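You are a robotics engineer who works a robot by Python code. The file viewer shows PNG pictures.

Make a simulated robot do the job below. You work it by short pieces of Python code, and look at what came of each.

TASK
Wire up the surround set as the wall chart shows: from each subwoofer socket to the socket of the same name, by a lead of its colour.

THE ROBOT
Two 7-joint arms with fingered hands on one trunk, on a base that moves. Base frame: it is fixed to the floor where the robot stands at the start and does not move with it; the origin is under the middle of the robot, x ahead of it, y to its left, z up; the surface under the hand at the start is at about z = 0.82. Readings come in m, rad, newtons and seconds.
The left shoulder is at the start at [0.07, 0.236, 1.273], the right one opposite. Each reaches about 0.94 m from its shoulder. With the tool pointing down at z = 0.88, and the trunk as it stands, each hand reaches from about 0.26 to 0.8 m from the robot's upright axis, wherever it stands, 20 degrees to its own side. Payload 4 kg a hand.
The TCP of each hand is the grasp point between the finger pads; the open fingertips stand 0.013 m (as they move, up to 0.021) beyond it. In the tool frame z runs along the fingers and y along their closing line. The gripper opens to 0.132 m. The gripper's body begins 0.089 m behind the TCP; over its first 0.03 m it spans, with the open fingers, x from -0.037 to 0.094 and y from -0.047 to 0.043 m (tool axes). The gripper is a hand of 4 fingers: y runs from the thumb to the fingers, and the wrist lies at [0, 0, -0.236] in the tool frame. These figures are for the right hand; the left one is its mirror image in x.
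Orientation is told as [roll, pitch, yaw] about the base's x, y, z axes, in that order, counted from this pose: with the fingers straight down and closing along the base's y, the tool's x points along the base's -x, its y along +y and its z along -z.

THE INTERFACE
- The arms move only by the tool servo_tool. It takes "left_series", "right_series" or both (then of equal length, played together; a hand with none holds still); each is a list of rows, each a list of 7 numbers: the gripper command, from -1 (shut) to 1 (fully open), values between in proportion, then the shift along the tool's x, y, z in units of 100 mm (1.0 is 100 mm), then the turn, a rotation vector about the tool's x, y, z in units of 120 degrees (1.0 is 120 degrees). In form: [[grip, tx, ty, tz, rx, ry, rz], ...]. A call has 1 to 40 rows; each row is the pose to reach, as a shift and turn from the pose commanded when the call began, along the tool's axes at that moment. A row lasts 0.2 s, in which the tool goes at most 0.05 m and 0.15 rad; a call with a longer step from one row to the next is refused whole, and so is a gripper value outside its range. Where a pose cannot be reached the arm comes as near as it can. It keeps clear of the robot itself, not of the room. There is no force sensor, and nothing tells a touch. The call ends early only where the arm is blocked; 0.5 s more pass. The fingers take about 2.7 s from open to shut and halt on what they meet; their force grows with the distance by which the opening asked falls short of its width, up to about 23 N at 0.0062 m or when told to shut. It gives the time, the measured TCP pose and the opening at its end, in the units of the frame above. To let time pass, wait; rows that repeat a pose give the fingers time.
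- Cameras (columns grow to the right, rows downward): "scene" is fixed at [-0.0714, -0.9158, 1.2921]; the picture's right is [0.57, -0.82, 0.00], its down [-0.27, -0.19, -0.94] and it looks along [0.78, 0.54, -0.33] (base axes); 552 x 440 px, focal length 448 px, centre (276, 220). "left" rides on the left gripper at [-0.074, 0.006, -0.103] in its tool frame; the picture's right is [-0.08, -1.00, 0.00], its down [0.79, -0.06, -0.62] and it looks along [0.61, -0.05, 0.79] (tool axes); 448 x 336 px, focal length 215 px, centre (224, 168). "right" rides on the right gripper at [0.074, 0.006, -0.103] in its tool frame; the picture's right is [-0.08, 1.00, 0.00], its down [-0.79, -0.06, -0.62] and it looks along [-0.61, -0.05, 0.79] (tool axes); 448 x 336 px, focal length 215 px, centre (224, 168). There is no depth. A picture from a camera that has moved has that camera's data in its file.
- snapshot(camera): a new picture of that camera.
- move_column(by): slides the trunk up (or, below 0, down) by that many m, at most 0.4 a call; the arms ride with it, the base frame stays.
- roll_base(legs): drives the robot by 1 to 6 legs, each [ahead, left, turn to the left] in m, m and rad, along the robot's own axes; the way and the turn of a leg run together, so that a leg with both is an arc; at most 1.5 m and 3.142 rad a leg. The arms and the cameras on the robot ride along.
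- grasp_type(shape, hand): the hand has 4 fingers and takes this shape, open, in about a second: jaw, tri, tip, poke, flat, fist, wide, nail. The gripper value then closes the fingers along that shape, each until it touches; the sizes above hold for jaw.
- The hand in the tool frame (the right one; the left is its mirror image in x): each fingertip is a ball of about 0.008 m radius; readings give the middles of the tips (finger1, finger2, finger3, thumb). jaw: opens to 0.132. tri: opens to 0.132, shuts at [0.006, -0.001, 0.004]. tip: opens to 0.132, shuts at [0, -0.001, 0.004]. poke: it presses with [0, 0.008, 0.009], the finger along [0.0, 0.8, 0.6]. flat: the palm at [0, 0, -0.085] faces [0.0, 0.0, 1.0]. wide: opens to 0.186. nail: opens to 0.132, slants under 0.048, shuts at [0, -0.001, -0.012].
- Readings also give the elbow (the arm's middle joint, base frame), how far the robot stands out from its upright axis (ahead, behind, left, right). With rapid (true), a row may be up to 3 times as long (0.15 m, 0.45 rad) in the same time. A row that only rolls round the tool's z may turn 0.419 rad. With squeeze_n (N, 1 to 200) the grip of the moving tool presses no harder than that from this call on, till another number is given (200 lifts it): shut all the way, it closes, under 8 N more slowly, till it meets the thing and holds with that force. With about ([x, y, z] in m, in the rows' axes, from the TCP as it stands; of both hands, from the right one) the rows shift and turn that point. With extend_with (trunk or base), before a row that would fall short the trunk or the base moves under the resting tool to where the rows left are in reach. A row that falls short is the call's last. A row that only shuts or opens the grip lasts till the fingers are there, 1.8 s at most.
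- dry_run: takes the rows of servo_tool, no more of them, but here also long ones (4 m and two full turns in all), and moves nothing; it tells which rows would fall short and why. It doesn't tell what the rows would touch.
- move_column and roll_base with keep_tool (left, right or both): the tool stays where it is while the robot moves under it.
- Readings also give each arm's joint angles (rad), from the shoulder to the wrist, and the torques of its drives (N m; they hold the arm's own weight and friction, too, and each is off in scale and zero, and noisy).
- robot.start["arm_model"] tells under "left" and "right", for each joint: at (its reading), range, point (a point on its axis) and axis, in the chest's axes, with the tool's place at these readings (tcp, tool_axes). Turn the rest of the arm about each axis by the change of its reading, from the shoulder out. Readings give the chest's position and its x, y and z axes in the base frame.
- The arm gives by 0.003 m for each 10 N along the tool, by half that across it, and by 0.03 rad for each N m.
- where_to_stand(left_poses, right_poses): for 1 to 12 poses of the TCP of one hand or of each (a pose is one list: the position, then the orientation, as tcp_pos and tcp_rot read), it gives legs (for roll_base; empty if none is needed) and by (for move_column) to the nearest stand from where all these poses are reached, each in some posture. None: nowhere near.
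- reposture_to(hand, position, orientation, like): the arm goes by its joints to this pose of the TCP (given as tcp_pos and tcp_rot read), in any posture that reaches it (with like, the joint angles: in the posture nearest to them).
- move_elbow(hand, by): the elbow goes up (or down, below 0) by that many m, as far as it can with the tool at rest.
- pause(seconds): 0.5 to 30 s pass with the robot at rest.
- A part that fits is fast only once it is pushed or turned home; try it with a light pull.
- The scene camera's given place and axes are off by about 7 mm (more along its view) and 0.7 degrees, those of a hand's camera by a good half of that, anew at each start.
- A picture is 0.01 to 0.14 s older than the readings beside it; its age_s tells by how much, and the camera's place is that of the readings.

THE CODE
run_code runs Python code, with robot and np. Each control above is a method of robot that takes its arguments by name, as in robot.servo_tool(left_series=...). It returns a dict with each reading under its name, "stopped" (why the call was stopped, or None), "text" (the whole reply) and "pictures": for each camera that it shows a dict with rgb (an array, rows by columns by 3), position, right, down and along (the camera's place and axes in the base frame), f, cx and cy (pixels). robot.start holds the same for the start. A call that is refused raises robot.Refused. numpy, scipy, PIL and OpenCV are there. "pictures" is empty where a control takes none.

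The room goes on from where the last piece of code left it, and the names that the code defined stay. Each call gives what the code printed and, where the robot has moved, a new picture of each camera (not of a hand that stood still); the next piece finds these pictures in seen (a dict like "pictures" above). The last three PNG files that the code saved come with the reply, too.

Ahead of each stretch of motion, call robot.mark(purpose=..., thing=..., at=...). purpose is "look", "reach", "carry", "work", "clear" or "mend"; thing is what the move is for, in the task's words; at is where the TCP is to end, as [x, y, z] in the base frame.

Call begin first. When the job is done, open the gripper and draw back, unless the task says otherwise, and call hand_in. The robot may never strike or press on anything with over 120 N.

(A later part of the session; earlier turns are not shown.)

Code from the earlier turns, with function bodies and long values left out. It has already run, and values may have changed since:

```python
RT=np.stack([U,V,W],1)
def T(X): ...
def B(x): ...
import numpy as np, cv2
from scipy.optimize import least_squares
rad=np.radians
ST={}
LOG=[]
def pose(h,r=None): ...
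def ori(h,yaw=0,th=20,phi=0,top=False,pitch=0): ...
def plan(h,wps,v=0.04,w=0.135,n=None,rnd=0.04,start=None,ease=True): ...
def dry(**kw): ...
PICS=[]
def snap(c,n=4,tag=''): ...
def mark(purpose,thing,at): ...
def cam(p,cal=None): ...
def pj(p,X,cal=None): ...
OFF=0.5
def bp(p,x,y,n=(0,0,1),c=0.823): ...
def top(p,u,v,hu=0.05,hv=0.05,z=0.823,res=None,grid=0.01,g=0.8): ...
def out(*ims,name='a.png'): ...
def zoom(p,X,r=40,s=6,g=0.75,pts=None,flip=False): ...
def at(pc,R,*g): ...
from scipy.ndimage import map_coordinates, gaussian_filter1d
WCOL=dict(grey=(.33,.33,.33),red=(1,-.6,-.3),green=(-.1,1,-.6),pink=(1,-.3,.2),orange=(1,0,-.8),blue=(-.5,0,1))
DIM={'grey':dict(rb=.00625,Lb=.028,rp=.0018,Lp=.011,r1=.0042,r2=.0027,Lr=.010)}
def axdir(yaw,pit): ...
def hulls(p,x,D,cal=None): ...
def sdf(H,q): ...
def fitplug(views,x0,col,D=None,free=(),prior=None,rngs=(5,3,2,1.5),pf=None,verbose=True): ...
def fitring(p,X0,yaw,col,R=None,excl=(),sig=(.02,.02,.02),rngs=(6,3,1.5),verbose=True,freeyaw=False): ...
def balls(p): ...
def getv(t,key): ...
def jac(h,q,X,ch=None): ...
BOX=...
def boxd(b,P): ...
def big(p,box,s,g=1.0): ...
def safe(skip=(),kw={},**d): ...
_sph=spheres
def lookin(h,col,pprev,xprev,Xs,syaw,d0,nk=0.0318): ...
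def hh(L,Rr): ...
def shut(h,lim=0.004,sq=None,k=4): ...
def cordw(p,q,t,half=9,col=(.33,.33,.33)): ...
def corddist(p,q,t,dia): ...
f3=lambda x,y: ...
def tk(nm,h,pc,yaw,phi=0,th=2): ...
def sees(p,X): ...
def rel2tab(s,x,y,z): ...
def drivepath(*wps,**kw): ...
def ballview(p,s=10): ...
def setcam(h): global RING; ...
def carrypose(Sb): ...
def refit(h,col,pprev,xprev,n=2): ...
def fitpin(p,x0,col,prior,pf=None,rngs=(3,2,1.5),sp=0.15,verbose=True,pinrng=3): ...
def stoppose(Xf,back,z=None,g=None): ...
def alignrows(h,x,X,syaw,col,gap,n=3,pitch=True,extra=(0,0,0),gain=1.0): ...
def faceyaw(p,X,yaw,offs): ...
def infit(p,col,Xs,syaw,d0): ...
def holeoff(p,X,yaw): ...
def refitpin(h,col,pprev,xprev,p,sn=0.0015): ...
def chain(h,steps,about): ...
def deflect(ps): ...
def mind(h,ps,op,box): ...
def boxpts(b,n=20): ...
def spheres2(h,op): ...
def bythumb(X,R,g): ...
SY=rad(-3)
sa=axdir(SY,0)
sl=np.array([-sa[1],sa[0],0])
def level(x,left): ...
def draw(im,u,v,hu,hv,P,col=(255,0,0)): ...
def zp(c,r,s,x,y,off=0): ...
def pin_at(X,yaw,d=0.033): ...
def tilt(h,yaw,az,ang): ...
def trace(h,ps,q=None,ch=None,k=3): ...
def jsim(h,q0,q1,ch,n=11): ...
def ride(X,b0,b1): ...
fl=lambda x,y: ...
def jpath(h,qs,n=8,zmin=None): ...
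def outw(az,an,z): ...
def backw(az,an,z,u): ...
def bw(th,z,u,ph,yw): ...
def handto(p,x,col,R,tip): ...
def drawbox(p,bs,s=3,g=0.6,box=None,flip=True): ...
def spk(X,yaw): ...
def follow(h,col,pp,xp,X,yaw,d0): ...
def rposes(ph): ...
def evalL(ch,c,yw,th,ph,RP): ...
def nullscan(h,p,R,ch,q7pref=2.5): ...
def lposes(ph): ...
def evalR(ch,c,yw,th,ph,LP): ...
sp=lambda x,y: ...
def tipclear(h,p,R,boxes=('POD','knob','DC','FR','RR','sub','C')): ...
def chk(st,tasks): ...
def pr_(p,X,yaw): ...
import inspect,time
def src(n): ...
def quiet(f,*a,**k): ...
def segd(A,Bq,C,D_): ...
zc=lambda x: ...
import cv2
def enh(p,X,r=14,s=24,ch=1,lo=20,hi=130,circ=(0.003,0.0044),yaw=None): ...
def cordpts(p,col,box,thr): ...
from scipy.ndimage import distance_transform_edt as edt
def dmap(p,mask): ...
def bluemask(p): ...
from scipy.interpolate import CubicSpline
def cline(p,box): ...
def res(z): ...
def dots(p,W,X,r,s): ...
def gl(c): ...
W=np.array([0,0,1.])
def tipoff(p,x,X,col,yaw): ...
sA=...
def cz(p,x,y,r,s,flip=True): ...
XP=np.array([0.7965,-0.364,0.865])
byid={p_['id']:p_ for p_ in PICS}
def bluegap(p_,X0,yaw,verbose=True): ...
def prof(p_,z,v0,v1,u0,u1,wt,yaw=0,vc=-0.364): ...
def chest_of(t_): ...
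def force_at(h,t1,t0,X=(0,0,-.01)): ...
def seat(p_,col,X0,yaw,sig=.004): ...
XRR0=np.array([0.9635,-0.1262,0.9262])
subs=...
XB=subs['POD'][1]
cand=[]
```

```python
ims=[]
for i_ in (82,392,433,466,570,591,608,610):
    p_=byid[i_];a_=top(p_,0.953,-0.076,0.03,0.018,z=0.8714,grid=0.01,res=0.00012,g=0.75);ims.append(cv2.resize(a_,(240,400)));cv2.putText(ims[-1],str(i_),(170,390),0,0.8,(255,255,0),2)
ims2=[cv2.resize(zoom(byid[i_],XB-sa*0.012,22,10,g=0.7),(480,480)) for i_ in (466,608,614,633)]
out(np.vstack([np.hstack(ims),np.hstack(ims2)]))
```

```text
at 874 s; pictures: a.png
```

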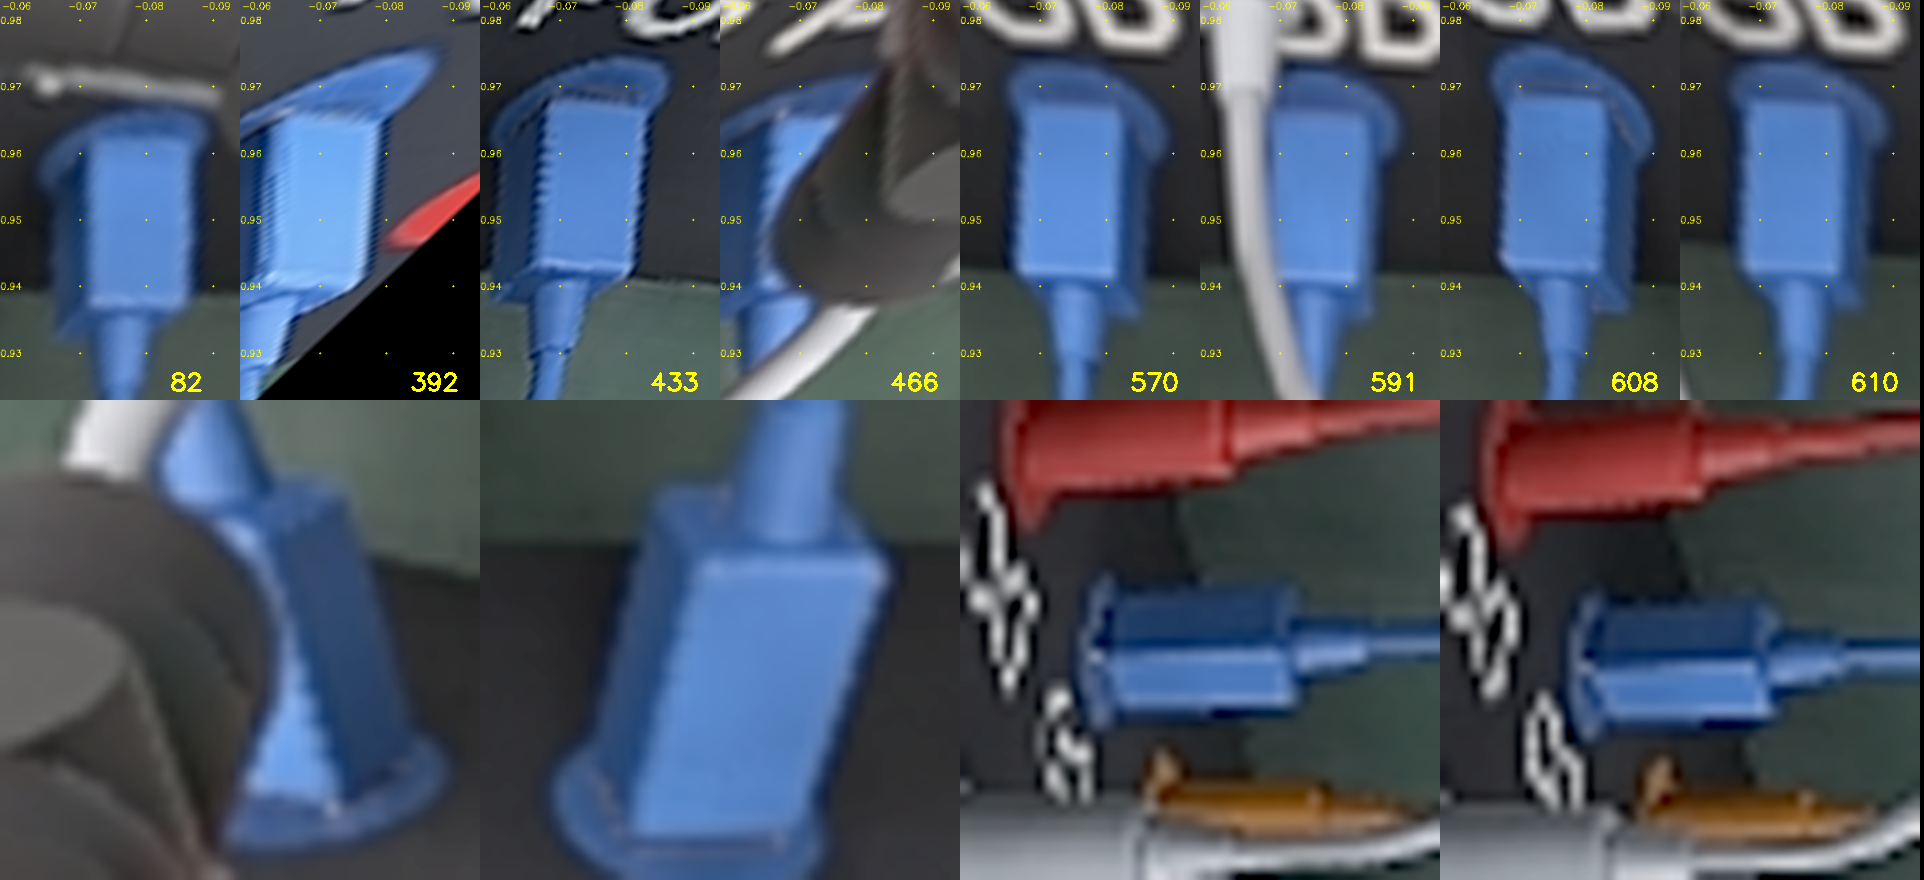

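```python
for i_,t_ in enumerate(LOG[:45]):
    try: P_=T(getv(t_,'left_tcp_pos'))
    except Exception: continue
    if abs(P_[1]+0.078)<0.012 and 0.89<P_[0]<0.95 and P_[2]<0.88:
        if 'ref_' not in globals() or ref_ is None: ref_=t_
        print(i_,P_.round(4),force_at('left',t_,ref_).round(1))
ref_=None
def zz(i_,X,r_mm=20,S=380):
    p_=byid[i_];o_,M_=cam(p_);d_=((X-o_)@M_)[2];im=cv2.resize(zoom(p_,X,max(int(r_mm*1e-3*215/d_),6),12,g=0.7),(S,S),interpolation=cv2.INTER_AREA);cv2.putText(im,str(i_),(5,25),0,0.8,(255,255,0),2);return im
r1=[zz(i_,np.array([0.958,-0.078,0.866])) for i_ in (54,55,56,57,58)]
r2=[zz(i_,XB-sa*0.006) for i_ in (82,209,345,353,388)]
r3=[zz(i_,XB-sa*0.006) for i_ in (432,449,570,590,608)]
out(np.vstack([np.hstack(r1),np.hstack(r2),np.hstack(r3)]))
```

```text
33 [ 0.9031 -0.0798  0.8551] [0. 0. 0.]
34 [ 0.9114 -0.0808  0.8583] [ 0.3 -0.5 -2.1]
35 [ 0.9188 -0.0816  0.8592] [-3.9 -0.4 -0.3]
36 [ 0.9223 -0.0815  0.8606] [-9.  -0.3 -0.4]
37 [ 0.9303 -0.082   0.8586] [-11.4  -0.6  -1.1]
38 [ 0.9305 -0.0821  0.8586] [-17.2  -1.   -1. ]
39 [ 0.9255 -0.0823  0.8584] [ 8.8 -0.6 -4. ]
40 [ 0.9283 -0.0818  0.8589] [-0.3 -0.7 -2.7]
at 874 s; pictures: a.png
```

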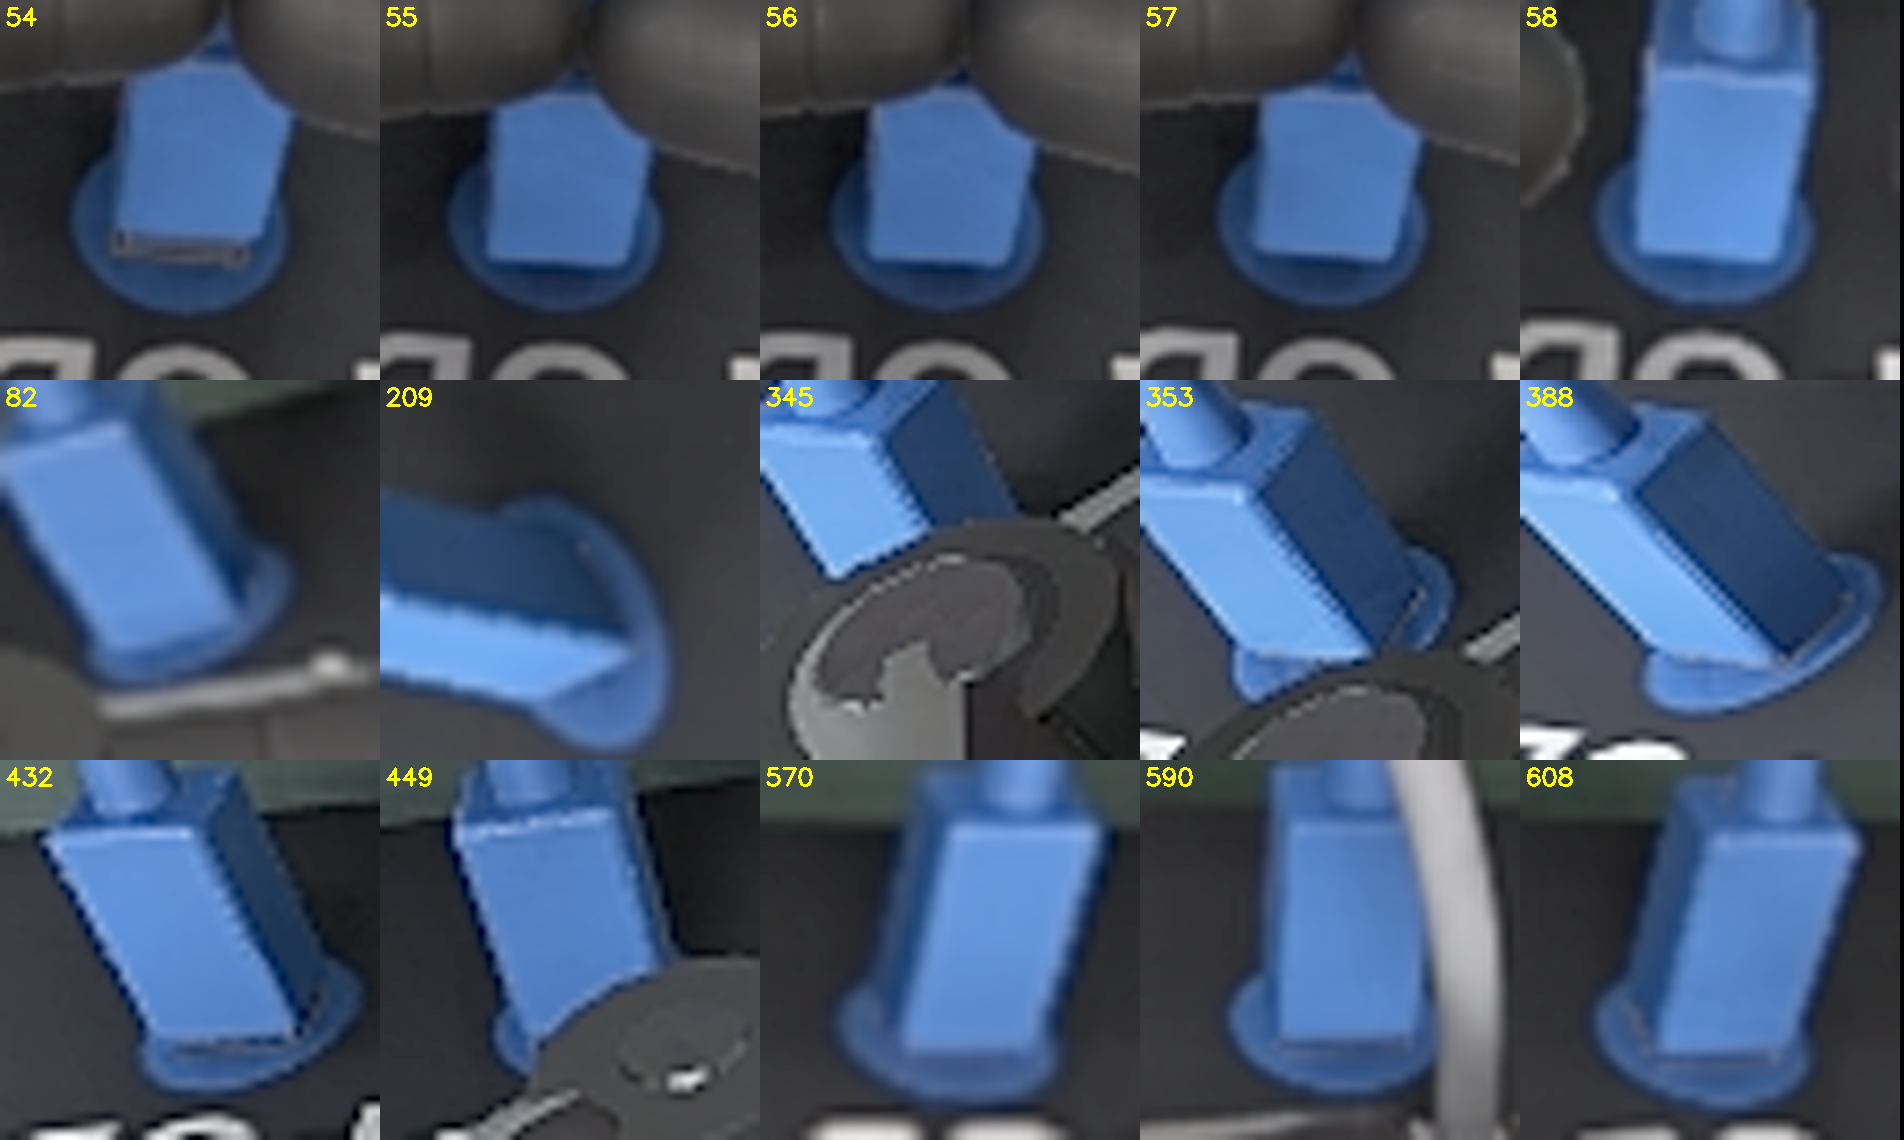

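```python
from scipy.optimize import minimize
def pjn(p,P):
    o,M=cam(p);c=(P-o)@M;return c[:,:2]/c[:,2:]*p['f']+np.array([p['cx'],p['cy']])-OFF
def shapes(p,X,yaw,gap,D,dy=0,dp=0):
    a0=axdir(yaw,0);l0=np.array([-a0[1],a0[0],0]);a=axdir(yaw+dy,dp);l=np.array([-a[1],a[0],0]);l/=np.linalg.norm(l);w=np.cross(a,l)
    t=np.linspace(0,2*np.pi,40,endpoint=False)[:,None];ring=X+0.011*(np.cos(t)*l0+np.sin(t)*W);F=X-a*gap
    if 'hw' in D: c=np.array([[1,1],[1,-1],[-1,-1],[-1,1]]);sec=c[:,:1]*D['hw']*l+c[:,1:]*D['hh']*w
    else: sec=D['rb']*(np.cos(t)*l+np.sin(t)*w)
    cir=np.cos(t)*l+np.sin(t)*w;Rr_=F-a*D['Lb']
    return [pjn(p,np.vstack([ring,ring+a0*0.001])),pjn(p,np.vstack([F+sec,Rr_+sec])),pjn(p,np.vstack([Rr_+D['r1']*cir,Rr_-a*D['Lr']+D['r2']*cir]))]
from scipy.spatial import ConvexHull
def hull_d(P,Qp):
    E=ConvexHull(P).equations;return (Qp@E[:,:2].T+E[:,2]).max(1)
def seat2(p,col,X0,yaw,draw=False,sh=5):
    "analysis by synthesis on the plug's colour"
    setcam(p['cam']);D=DIM[col];I=p['rgb'].astype(float);S=shapes(p,X0,yaw,0,D);A=np.vstack(S);lo=np.maximum(A.min(0).astype(int)-sh-3,0);hi=np.minimum(A.max(0).astype(int)+sh+4,[448,336])
    xs,ys=np.meshgrid(np.arange(lo[0],hi[0]),np.arange(lo[1],hi[1]));Qp=np.c_[xs.ravel(),ys.ravel()].astype(float);C=I[ys.ravel(),xs.ravel()]
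    f=C@np.array(WCOL[col]);fing=np.zeros(len(Qp),bool)
    for H in balls(p): fing|=sdf(H,Qp)<2
    def cov(z):
        S=shapes(p,X0,yaw,z[2]*1e-3,D,z[3]*.01,z[4]*.01);ds=[hull_d(s+z[:2],Qp) for s in S];m=[1/(1+np.exp(np.clip(d/0.4,-30,30))) for d in ds];return ds,m
    def cost(z):
        ds,m=cov(z);b=m[1];n=m[2]*(1-b);r=m[0]*(1-b);Bm=np.c_[b,n,r,1-np.clip(b+n+r,0,1)]
        end=shapes(p,X0,yaw,0,D)[2][40:].mean(0)+z0s;wt=(~fing)*(np.linalg.norm(Qp-end,axis=1)>3)*near
        co=np.linalg.lstsq(Bm*wt[:,None],f*wt,rcond=None)[0];e=(Bm@co-f)*wt;s=0.25*abs(co[0]-co[3])+3
        return np.log1p((e/s)**2).sum()+(z[3]/4)**2+(z[4]/3)**2+(0 if co[0]>co[3] else 1e4)
    best=None;near=np.ones(len(Qp));z0s=np.zeros(2)
    for dx in range(-sh,sh+1):
        for dy in range(-sh,sh+1):
            ds,m=cov([dx,dy,0,0,0]);u=np.maximum(m[0],m[1]);c=np.corrcoef(u[~fing],f[~fing])[0,1]
            if best is None or c>best[0]: best=(c,dx,dy)
    z0s=np.array(best[1:],float);near=(np.minimum.reduce(cov([*z0s,0.7,0,0])[0])<3.0)*1.0
    so=min((minimize(cost,[*z0s,g0,0,0],method='Powell',options=dict(xtol=.02,ftol=1e-4)) for g0 in (0,2)),key=lambda s:s.fun);z=so.x
    im=None
    if draw:
        s=10;im=cv2.resize((255*(I[lo[1]:hi[1],lo[0]:hi[0]]/255)**.75).astype(np.uint8),None,fx=s,fy=s,interpolation=cv2.INTER_CUBIC).copy()
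        for P in shapes(p,X0,yaw,z[2]*1e-3,D,z[3]*.01,z[4]*.01):
            h=P[ConvexHull(P).vertices]+z[:2];cv2.polylines(im,[((h-lo+.5)*s).astype(np.int32)],True,(255,0,255),1)
        k=300/max(im.shape[:2]);im=cv2.resize(im,None,fx=k,fy=k,interpolation=cv2.INTER_AREA);im=np.pad(im,((0,301-im.shape[0]),(0,301-im.shape[1]),(0,0)))
    return z,im
t0_=time.time();ims={}
for i_ in (608,570):
    o_=[]
    for nm_,(c_,X0_) in subs.items():
        try:
            z_,im=seat2(byid[i_],c_,X0_,SY,draw=True);o_.append('%s %.1f'%(nm_,z_[2]));cv2.putText(im,'%s %d %.1f'%(nm_,i_,z_[2]),(3,18),0,0.6,(255,255,0),2);ims[i_,nm_]=im
        except Exception as ex: o_.append(nm_+' -');ims[i_,nm_]=np.zeros((301,301,3),np.uint8)
    print(i_,', '.join(o_),round(time.time()-t0_))
ks=list(ims);out(np.vstack([np.hstack([ims[k_] for k_ in ks[j:j+5]]) for j in range(0,20,5)]))
```

```text
608 RR 0.4, FR -74.7, C 6.8, FL 4.1, RL 3.1, DC -1.9, POD 1.2, BASS 3.9, REAR -0.1, FRONT -0.8 54
570 RR 4.2, FR 1.5, C 4.3, FL 5.3, RL -0.6, DC -1.5, POD 1.3, BASS -0.8, REAR 7.0, FRONT -0.2 81
at 874 s; pictures: a.png
```

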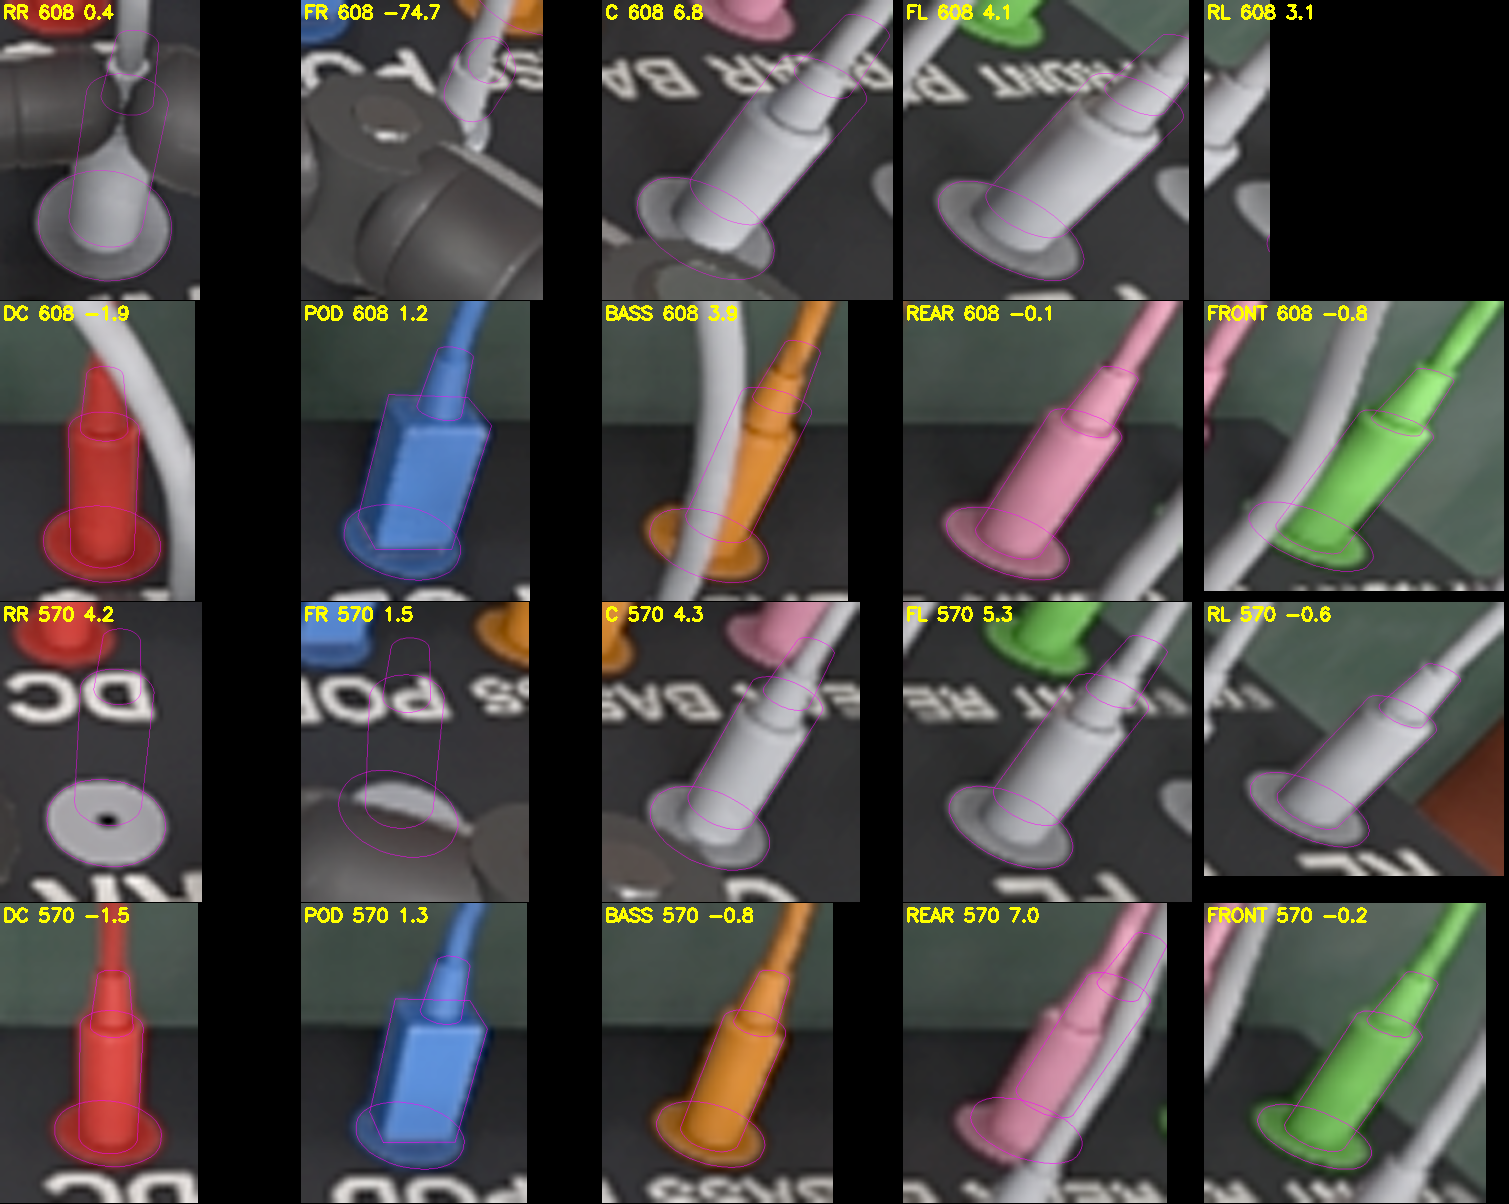

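```python
def seat3(p,col,X0,yaw,sh=6,gap=-0.0006,tag=''):
    "ring placed by its own far arc; seated outline drawn"
    setcam(p['cam']);D=DIM[col];I=p['rgb'].astype(float);S=shapes(p,X0,yaw,gap,D);A=np.vstack(S);lo=np.maximum(A.min(0).astype(int)-sh-2,0);hi=np.minimum(A.max(0).astype(int)+sh+3,[p['rgb'].shape[1],p['rgb'].shape[0]])
    F=gaussian_filter(I@np.array(WCOL[col]),0.5);pts=[];nr=[]
    for k in (0,1):
        h=S[k][ConvexHull(S[k]).vertices];h=np.vstack([h,h[:1]]);L_=np.r_[0,np.cumsum(np.linalg.norm(np.diff(h,axis=0),axis=1))];s=np.arange(0,L_[-1],0.5);P=np.c_[np.interp(s,L_,h[:,0]),np.interp(s,L_,h[:,1])];t=np.gradient(P,axis=0);n=np.c_[t[:,1],-t[:,0]];n/=np.linalg.norm(n,axis=1)[:,None]+1e-9
        n*=np.sign(((P-P.mean(0))*n).sum(1))[:,None];ok_=hull_d(S[1-k],P)>0.7
        if k==1:
            ax=S[2].mean(0)-S[0].mean(0);ax/=np.linalg.norm(ax);ok_&=abs(n@ax)<0.3
        pts.append(P[ok_]);nr.append(n[ok_])
    P=np.vstack(pts);n=np.vstack(nr);sm=lambda Q:map_coordinates(F,[Q[:,1],Q[:,0]],order=1,mode='nearest')
    sc=lambda d:np.minimum(sm(P+d-0.8*n)-sm(P+d+0.8*n),45).mean()
    g=np.arange(-sh,sh+.1,.25);d=max((np.array([a,b]) for a in g for b in g),key=sc)
    s=14;im=cv2.resize((255*(I[lo[1]:hi[1],lo[0]:hi[0]]/255)**.75).astype(np.uint8),None,fx=s,fy=s,interpolation=cv2.INTER_CUBIC).copy()
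    for Pp in S: cv2.polylines(im,[((Pp[ConvexHull(Pp).vertices]+d-lo+.5)*s).astype(np.int32)],True,(255,0,255),1)
    k=370/max(im.shape[:2]);im=cv2.resize(im,None,fx=k,fy=k,interpolation=cv2.INTER_AREA);im=np.pad(im,((0,372-im.shape[0]),(0,372-im.shape[1]),(0,0)));cv2.putText(im,'%s %d'%(tag,p['id']),(3,18),0,0.6,(255,255,0),2);return im
from scipy.ndimage import gaussian_filter
r1=[seat3(byid[610],'grey',subs[n_][1],SY,tag=n_) for n_ in ('RR','FR','C','FL','RL')]
def boxsock(k,dv=0,z=0.866):
    u,v,a,w,h,yw=BOX[k];A_=axdir(rad(yw),0);return np.array([u,v,z])-A_*(a/2+0.001)+np.array([-A_[1],A_[0],0])*dv,rad(yw)
r2=[seat3(byid[635],c_,*boxsock('player',dv_),tag=c_) for c_,dv_ in (('green',0.05),('pink',0),('orange',-0.05))]+[seat3(byid[635],'grey',*boxsock(k_),tag=k_,sh=4) for k_ in ('FL','RL')]
r3=[seat3(byid[636],'grey',np.array([1.0055,-0.3595,0.867]),rad(-22.4),tag='FR',sh=4),seat3(byid[636],'grey',np.array([1.021,-0.523,0.867]),0,tag='RR',sh=4),seat3(byid[636],'red',np.array([0.729,-0.244,0.866]),0,tag='DC'),seat3(byid[636],'blue',XP,rad(-3),tag='POD'),seat3(byid[632],'grey',*boxsock('C'),tag='C')]
out(np.vstack([np.hstack(r1),np.hstack(r2),np.hstack(r3)]))
```

```text
at 874 s; pictures: a.png
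```

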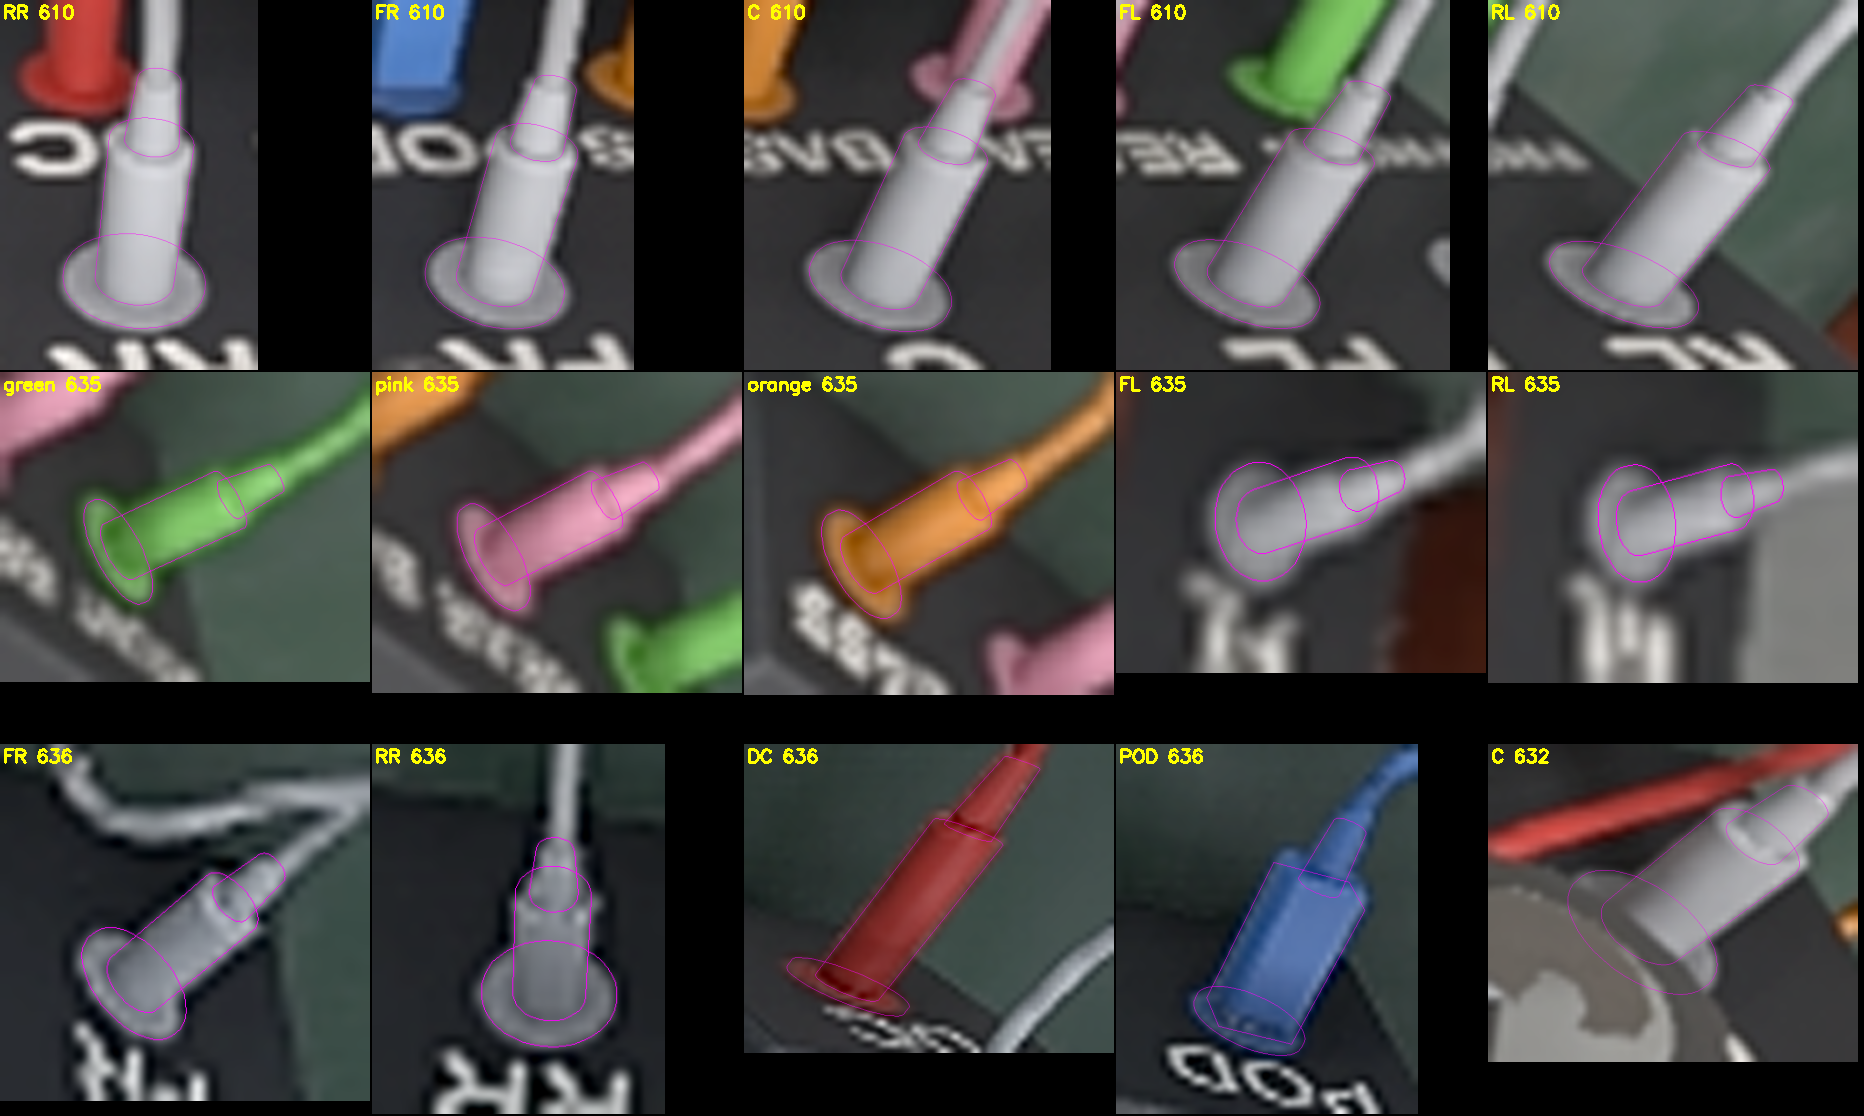

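```python
Po,ro,no=_sph('left',0.1264,'nail');print([(no[i],Po[i].round(3).tolist(),float(ro[i])) for i in range(len(no)) if no[i] in('tip','thumb','palm','housing','cam','wrist')])
def drawsph(p_,Pt,r_,s=3):
    P_,R_=p_['pose'];o_,M_=cam(p_);cp=np.array([-0.074 if p_['cam']=='left' else 0.074,0.006,-0.103]);I=cv2.resize(p_['rgb'],None,fx=s,fy=s,interpolation=cv2.INTER_CUBIC).copy()
    I=(255*(I/255.)**.6).astype(np.uint8)
    for a_,b_ in zip(Pt,r_):
        Xw=P_+R_@a_;d_=((Xw-o_)@M_)[2]
        if d_<0.03: continue
        t=np.linspace(0,2*np.pi,24)[:,None];v=(Xw-o_)/np.linalg.norm(Xw-o_);e1=np.cross(v,M_[:,0]);e1/=np.linalg.norm(e1);e2=np.cross(v,e1)
        cv2.polylines(I,[((pjn(p_,Xw+b_*(np.cos(t)*e1+np.sin(t)*e2))+.5)*s).astype(np.int32)],True,(255,0,255),1)
    return I
k_=[i for i in range(len(no)) if no[i] in('tip','thumb','finger','spare')]
I_=drawsph(byid[635],np.vstack([Po[k_],ST['left_fingertips']]),np.r_[ro[k_],[.008]*4])
out(I_[300:],big(sA,(370,100,470,235),5)[::-1,::-1].copy())
```

```text
[('palm', [-0.0, -0.005, -0.12], 0.038), ('palm', [-0.025, 0.028, -0.098], 0.014), ('palm', [0.025, 0.028, -0.098], 0.014), ('palm', [-0.018, -0.03, -0.102], 0.017), ('palm', [0.018, -0.03, -0.102], 0.017), ('wrist', [-0.0, 0.0, -0.16], 0.036), ('wrist', [-0.0, 0.0, -0.2], 0.03), ('wrist', [-0.0, 0.0, -0.24], 0.042), ('housing', [0.04, 0.0, -0.12], 0.014), ('housing', [0.04, 0.0, -0.135], 0.014), ('cam', [-0.078, 0.006, -0.106], 0.018), ('cam', [-0.05, 0.006, -0.11], 0.007), ('tip', [-0.0, 0.069, -0.012], 0.008), ('tip', [-0.0, 0.075, -0.015], 0.008), ('tip', [-0.0, 0.082, -0.019], 0.008), ('tip', [-0.0, 0.089, -0.022], 0.008), ('tip', [-0.0, -0.074, -0.012], 0.009), ('tip', [-0.0, -0.08, -0.016], 0.009), ('tip', [-0.0, -0.087, -0.02], 0.009), ('tip', [-0.0, -0.093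, -0.023], 0.009), ('thumb', [-0.0, -0.093, -0.023], 0.0115), ('thumb', [-0.0, -0.092, -0.033], 0.0115), ('thumb', [-0.0, -0.091, -0.042], 0.0115), ('thumb', [-0.0, -0.089, -0.052], 0.0115), ('thumb', [-0.0, -0.071, -0.065], 0.0115), ('thumb', [-0.0, -0.052, -0.077], 0.0115), ('thumb', [-0.0, -0.033, -0.09], 0.0115)]
at 874 s; pictures: a.png
```

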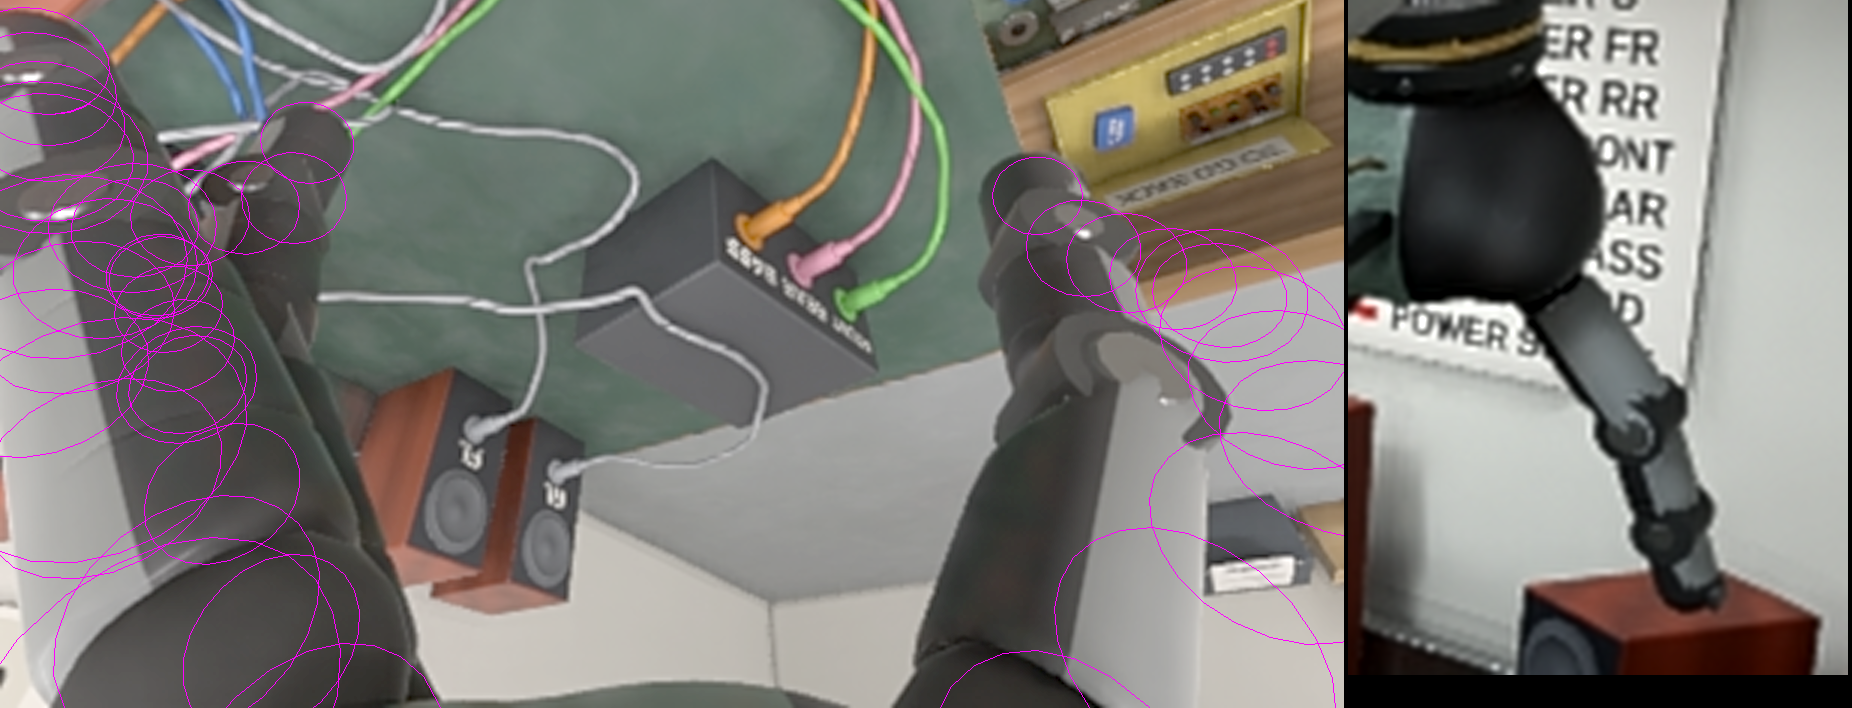

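```python
p_=byid[635];P_,R_=p_['pose']
def intool(x,y,xt):
    X=bp(p_,x/3-.5,(y+300)/3-.5,n=R_[:,0],c=P_@R_[:,0]+xt);return R_.T@(X-P_)
for nm_,x,y,xt in [('hub1',1143,365,-0.0125),('hub2',1077,220,-0.0105),('hub1 outer',1228,405,-0.012),('hub1 inner',1055,350,-0.012),('prox outer',1205,600,0),('prox inner',940,560,0),('tip inner',981,200,0),('tip outer',1083,185,0),('tip end',1030,152,0),('mid inner',1000,330,0),('mid outer',1150,290,0)]: print(nm_,intool(x,y,xt).round(4))
# cords behind the subwoofer, from two views
def greyline(p_):
    I=p_['rgb'].astype(float);m=(I.min(2)>95)&(I.max(2)-I.min(2)<28);return edt(~m)-edt(m)
def fitcord(C0_,views_,fix=1):
    n=len(C0_);tt=np.linspace(0,n-1,8*n);Ds_=[greyline(v) for v in views_]
    def f(z):
        C=z.reshape(-1,3);Wc=CubicSpline(np.arange(n),C)(tt);r=[]
        for v,dm in zip(views_,Ds_):
            q=pjn(v,Wc);ins=(q[:,0]>2)&(q[:,0]<v['rgb'].shape[1]-3)&(q[:,1]>2)&(q[:,1]<v['rgb'].shape[0]-3);r.append(ins*np.log1p(np.clip(map_coordinates(dm,[q[:,1],q[:,0]],order=1,mode='nearest')+2,0,None)))
        sg=np.r_[[0.001]*fix,[0.012]*(n-fix)][:,None];return np.r_[np.concatenate(r),((C-C0_)/sg).ravel()]
    C=least_squares(f,C0_.ravel(),x_scale=0.001,diff_step=3e-4).x.reshape(-1,3);return C,CubicSpline(np.arange(n),C)(tt)
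p610=byid[610]
cFR=np.array([bp(p610,*a_,c=z_) for a_,z_ in (((276,118),0.925),((276,95),0.924),((268,70),0.922),((255,42),0.921),((240,12),0.92))])
cRR=np.array([bp(p610,*a_,c=z_) for a_,z_ in (((227,118),0.925),((224,88),0.923),((200,58),0.917),((160,41),0.908),((110,36),0.90),((60,40),0.894),((20,65),0.89))])
CF,WF=fitcord(cFR,[p610,byid[633]]);CR,WR=fitcord(cRR,[p610,byid[633]]);print(CF.round(3),CR.round(3))
def dots2(p_,Ws,s=2):
    I=cv2.resize(p_['rgb'],None,fx=s,fy=s,interpolation=cv2.INTER_CUBIC).copy()
    for q in pjn(p_,Ws): cv2.circle(I,(int((q[0]+.5)*s),int((q[1]+.5)*s)),2,(255,0,255),-1)
    return I
out(dots2(p610,np.vstack([WF,WR]))[:400],dots2(byid[633],np.vstack([WF,WR]))[:400])
```

```text
hub1 [-0.0125 -0.0569 -0.0501]
hub2 [-0.0105 -0.0656 -0.0178]
hub1 outer [-0.012  -0.0649 -0.0552]
hub1 inner [-0.012  -0.0466 -0.0479]
prox outer [-0.     -0.0576 -0.0726]
prox inner [-0.     -0.0284 -0.0693]
tip inner [-0.     -0.0601  0.0007]
tip outer [-0.     -0.0854  0.0085]
tip end [-0.     -0.0791  0.0204]
mid inner [-0.     -0.0499 -0.034 ]
mid outer [-0.     -0.0813 -0.0228]
[[ 0.934 -0.076  0.926]
 [ 0.904 -0.081  0.929]
 [ 0.886 -0.09   0.93 ]
 [ 0.864 -0.108  0.943]
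 [ 0.851 -0.121  0.922]] [[ 0.932 -0.124  0.926]
 [ 0.904 -0.128  0.925]
 [ 0.884 -0.146  0.913]
 [ 0.876 -0.174  0.901]
 [ 0.872 -0.212  0.901]
 [ 0.877 -0.251  0.896]
 [ 0.897 -0.289  0.89 ]]
at 874 s; pictures: a.png
```

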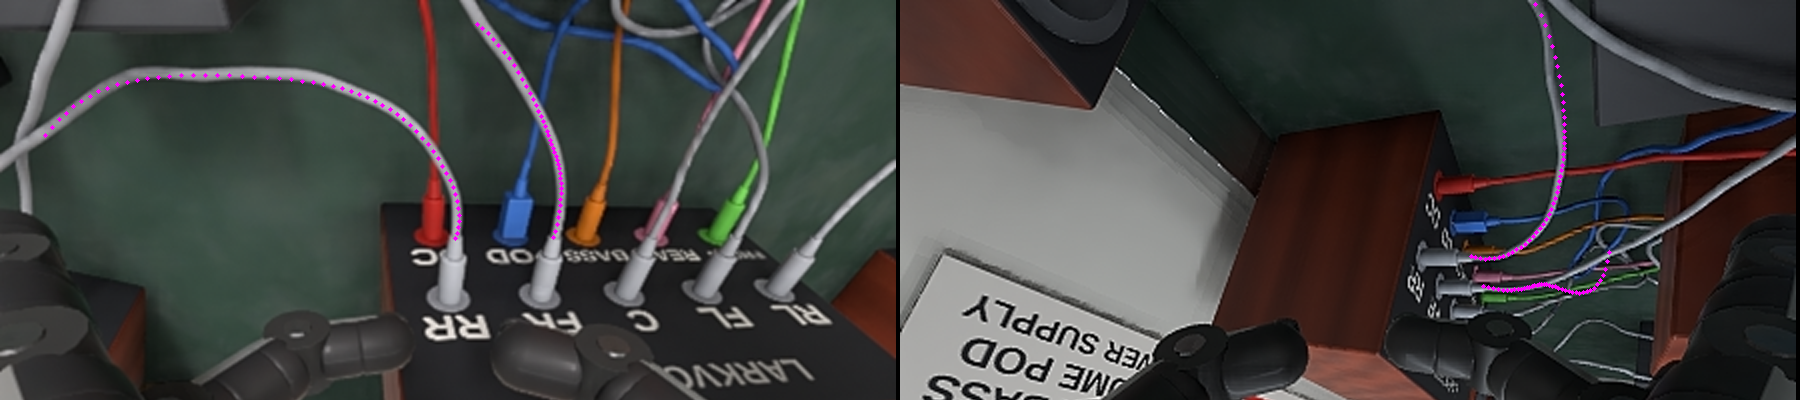

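```python
def chainS(pts,rad_,n=4):
    P=[];r=[]
    for (a,ra),(b,rb) in zip(zip(pts,rad_),zip(pts[1:],rad_[1:])):
        for s in np.linspace(0,1,n): P.append(np.array(a)*(1-s)+np.array(b)*s);r.append(ra*(1-s)+rb*s)
    return P,r
TT=np.array([0,-0.0727,0.0032])
Pt,rt=chainS([(0,-0.033,-0.09),(0,-0.057,-0.05),(0,-0.0656,-0.018),TT],[.012,.013,.011,.0095]);Pf,rf=chainS([(0,0.035,-0.09),(0,0.058,-0.05),(0,0.067,-0.018),(0,0.074,0.0055)],[.0105,.011,.0095,.0085])
kk=[i for i in range(len(no)) if no[i] in('palm','wrist','housing','cam','spare')]
PO=np.vstack([Pt,Pf,Po[kk]]);rO=np.r_[rt,rf,ro[kk]];nO=['thumb']*len(Pt)+['finger']*len(Pf)+[no[i] for i in kk]
CF[2:]=[[0.886,-0.09,0.923],[0.86,-0.115,0.921],[0.83,-0.165,0.92]];CF=np.vstack([CF,[0.80,-0.212,0.918]]);WF=CubicSpline(np.arange(len(CF)),CF)(np.linspace(0,len(CF)-1,50))
obs=[('FRcord',WF,0.0022),('RRcord',WR,0.0022)]
for nm_,(c_,X0_) in subs.items():
    if nm_!='POD': obs+=[(nm_,np.array([X0_-sa*s for s in np.arange(0.004,0.0211,0.002)]),0.0075),(nm_+'neck',np.array([X0_-sa*s for s in np.arange(0.026,0.036,0.002)]),0.004)]
obs.append(('redcord',np.array([subs['DC'][1]-sa*s+W*0.1*(s-0.035) for s in np.arange(0.035,0.15,0.005)]),0.0022))
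obs.append(('FRspk',CubicSpline([0,1,2,3],[[0.80,-0.212,0.912],[0.858,-0.26,0.908],[0.915,-0.315,0.88],[0.97,-0.345,0.867]])(np.linspace(0,3,40)),0.0022))
BOX['sub']=(1.0415,-0.0302,0.151,0.258,0.189,-3);BOX['DC']=(0.794,-0.244,0.129,0.072,0.084,0)
def gaps(p,R):
    Pw=p+PO@R.T;o={}
    for nm,Q_,r in obs:
        d=np.linalg.norm(Pw[:,None]-Q_[None],axis=2).min(1)-rO-r;o[nm+'-'+nO[d.argmin()]]=d.min()
    for k,b in BOX.items():
        d=boxd(b,Pw)-rO;o[k+'-'+nO[d.argmin()]]=d.min()
    return o
XBr=XB-sa*0.027
cT=XBr-sa*0.0075-sl*0.0135+W*0.002;print(XB,cT);resu=[]
for yaw in (-13,-8,-3,2,7):
  for th in (8,12,16,20,24):
    for phi in (0,4,8,12,16):
        R_=ori('left',yaw,th,phi);g1=gaps(cT-R_@TT,R_);g2=gaps(cT+sa*0.009-R_@TT,R_);g0_=gaps(cT-sa*0.012-sl*0.003-R_@TT,R_)
        m={k:min(g.get(k,1) for g in (g0_,g1,g2)) for k in set(g1)|set(g2)|set(g0_)};s=sorted(m.items(),key=lambda kv:kv[1])[:4];resu.append((s[0][1],yaw,th,phi,', '.join('%s %.0f'%(k,v*1e3) for k,v in s)))
resu.sort(reverse=True)
for r_ in resu[:14]: print(*r_[1:])
```

```text
[ 0.9661 -0.0763  0.8662] [ 0.931  -0.0879  0.8682]
7 20 8 FRcord-thumb 3, RRcord-thumb 4, sub-housing 4, RRneck-thumb 6
7 24 8 FRcord-thumb 2, RRcord-thumb 3, FRcord-cam 7, RRneck-thumb 7
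2 20 8 FRcord-thumb 2, RRcord-thumb 6, RRcord-spare 6, RRneck-thumb 8
2 20 4 RRcord-thumb 1, RRneck-thumb 4, FRcord-thumb 5, RRcord-spare 5
2 24 4 RRcord-thumb 1, FRcord-cam 2, RRcord-spare 3, FRcord-thumb 3
2 24 8 FRcord-thumb 0, RRcord-thumb 5, RRcord-spare 5, FRcord-cam 7
7 20 12 FRcord-thumb 0, sub-housing 6, FRneck-thumb 7, RRcord-thumb 8
2 16 12 FRcord-thumb 0, sub-housing 1, FRneck-thumb 4, FR-thumb 8
2 16 8 sub-housing -0, FRcord-thumb 3, RRcord-thumb 6, RRneck-thumb 7
7 24 12 FRcord-thumb -1, RRcord-thumb 7, FRneck-thumb 9, RRneck-thumb 11
-8 12 12 FRcord-thumb -1, sub-housing -1, FRneck-thumb 1, C-cam 1
7 20 4 RRcord-thumb -1, RRneck-thumb 2, sub-housing 2, FRcord-thumb 7
2 16 4 sub-housing -1, RRcord-thumb 1, RRneck-thumb 3, FRcord-thumb 6
-3 16 12 FRcord-thumb -1, FRneck-thumb 3, sub-housing 4, FR-thumb 7
at 874 s; pictures: none, as the robot has not moved
```

```python
RT_=ori('left',2,21,6.5);tp=lambda c:(np.array(c,float)-RT_@TT,RT_,1.0)
hovT=np.array([0.888,-0.118,0.975]);print(tp(hovT)[0])
L=plan('left',[at((0.675,-0.01,1.05),ori('left',25,10,2),1.0)],v=0.035)
mark('mend','blue plug in subwoofer POD',tp(cT)[0]);safe(left=L)
time.sleep(.4);pC=snap('left',10)
out(big(pC,(0,0,448,336),2),seat3(pC,'grey',*boxsock('C'),tag='C',sh=7))
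L=plan('left',[tp(hovT+[-0.03,0.0,0.065]),tp(hovT)],v=0.035,rnd=0.05);o=trace('left',L)
print([(k,round(v*1e3)) for k,v in sorted({k:min(gaps(a,b).get(k,1) for a,b,c in L) for k in set().union(*[gaps(a,b) for a,b,c in L])}.items(),key=lambda kv:kv[1])[:5]],hh(L,[pose('right')]),dry(left=L)[:30])
```

```text
[ 0.8894 -0.1899  0.9862]
left 6 rows; near: 
t 876.3 rows 6 err mm [-1.4  0.3 -0.5] deg [-0.29 -0.11 -0.12]
left tcp [ 0.6767 -0.0114  1.0376] z [ 0.174  0.037 -0.984] y [ 0.42  -0.906  0.04 ] open 0.1321 q [ 2.43  0.92 -2.28  2.06 -1.27  0.27  1.34] elbow [0.39 0.14 1.38]
max err 0.0001 min margin 0.10 elbows [[0.41, 0.14, 1.36], [0.47, 0.1, 1.36], [0.52, 0.05, 1.36], [0.56, 0.02, 1.31], [0.56, 0.02, 1.3]] q [ 1.83  0.43 -1.83  1.42 -1.14  0.03  0.94]
hands apart 0.115 at row 7 (spare-spare)
[('RRcord-thumb', 41), ('FRcord-thumb', 47), ('RRneck-thumb', 51), ('C-thumb', 55), ('RR-thumb', 57)] 0.11494262925547272 every row is in reach
left fin
at 876 s; pictures: scene, right, left, a.png
```

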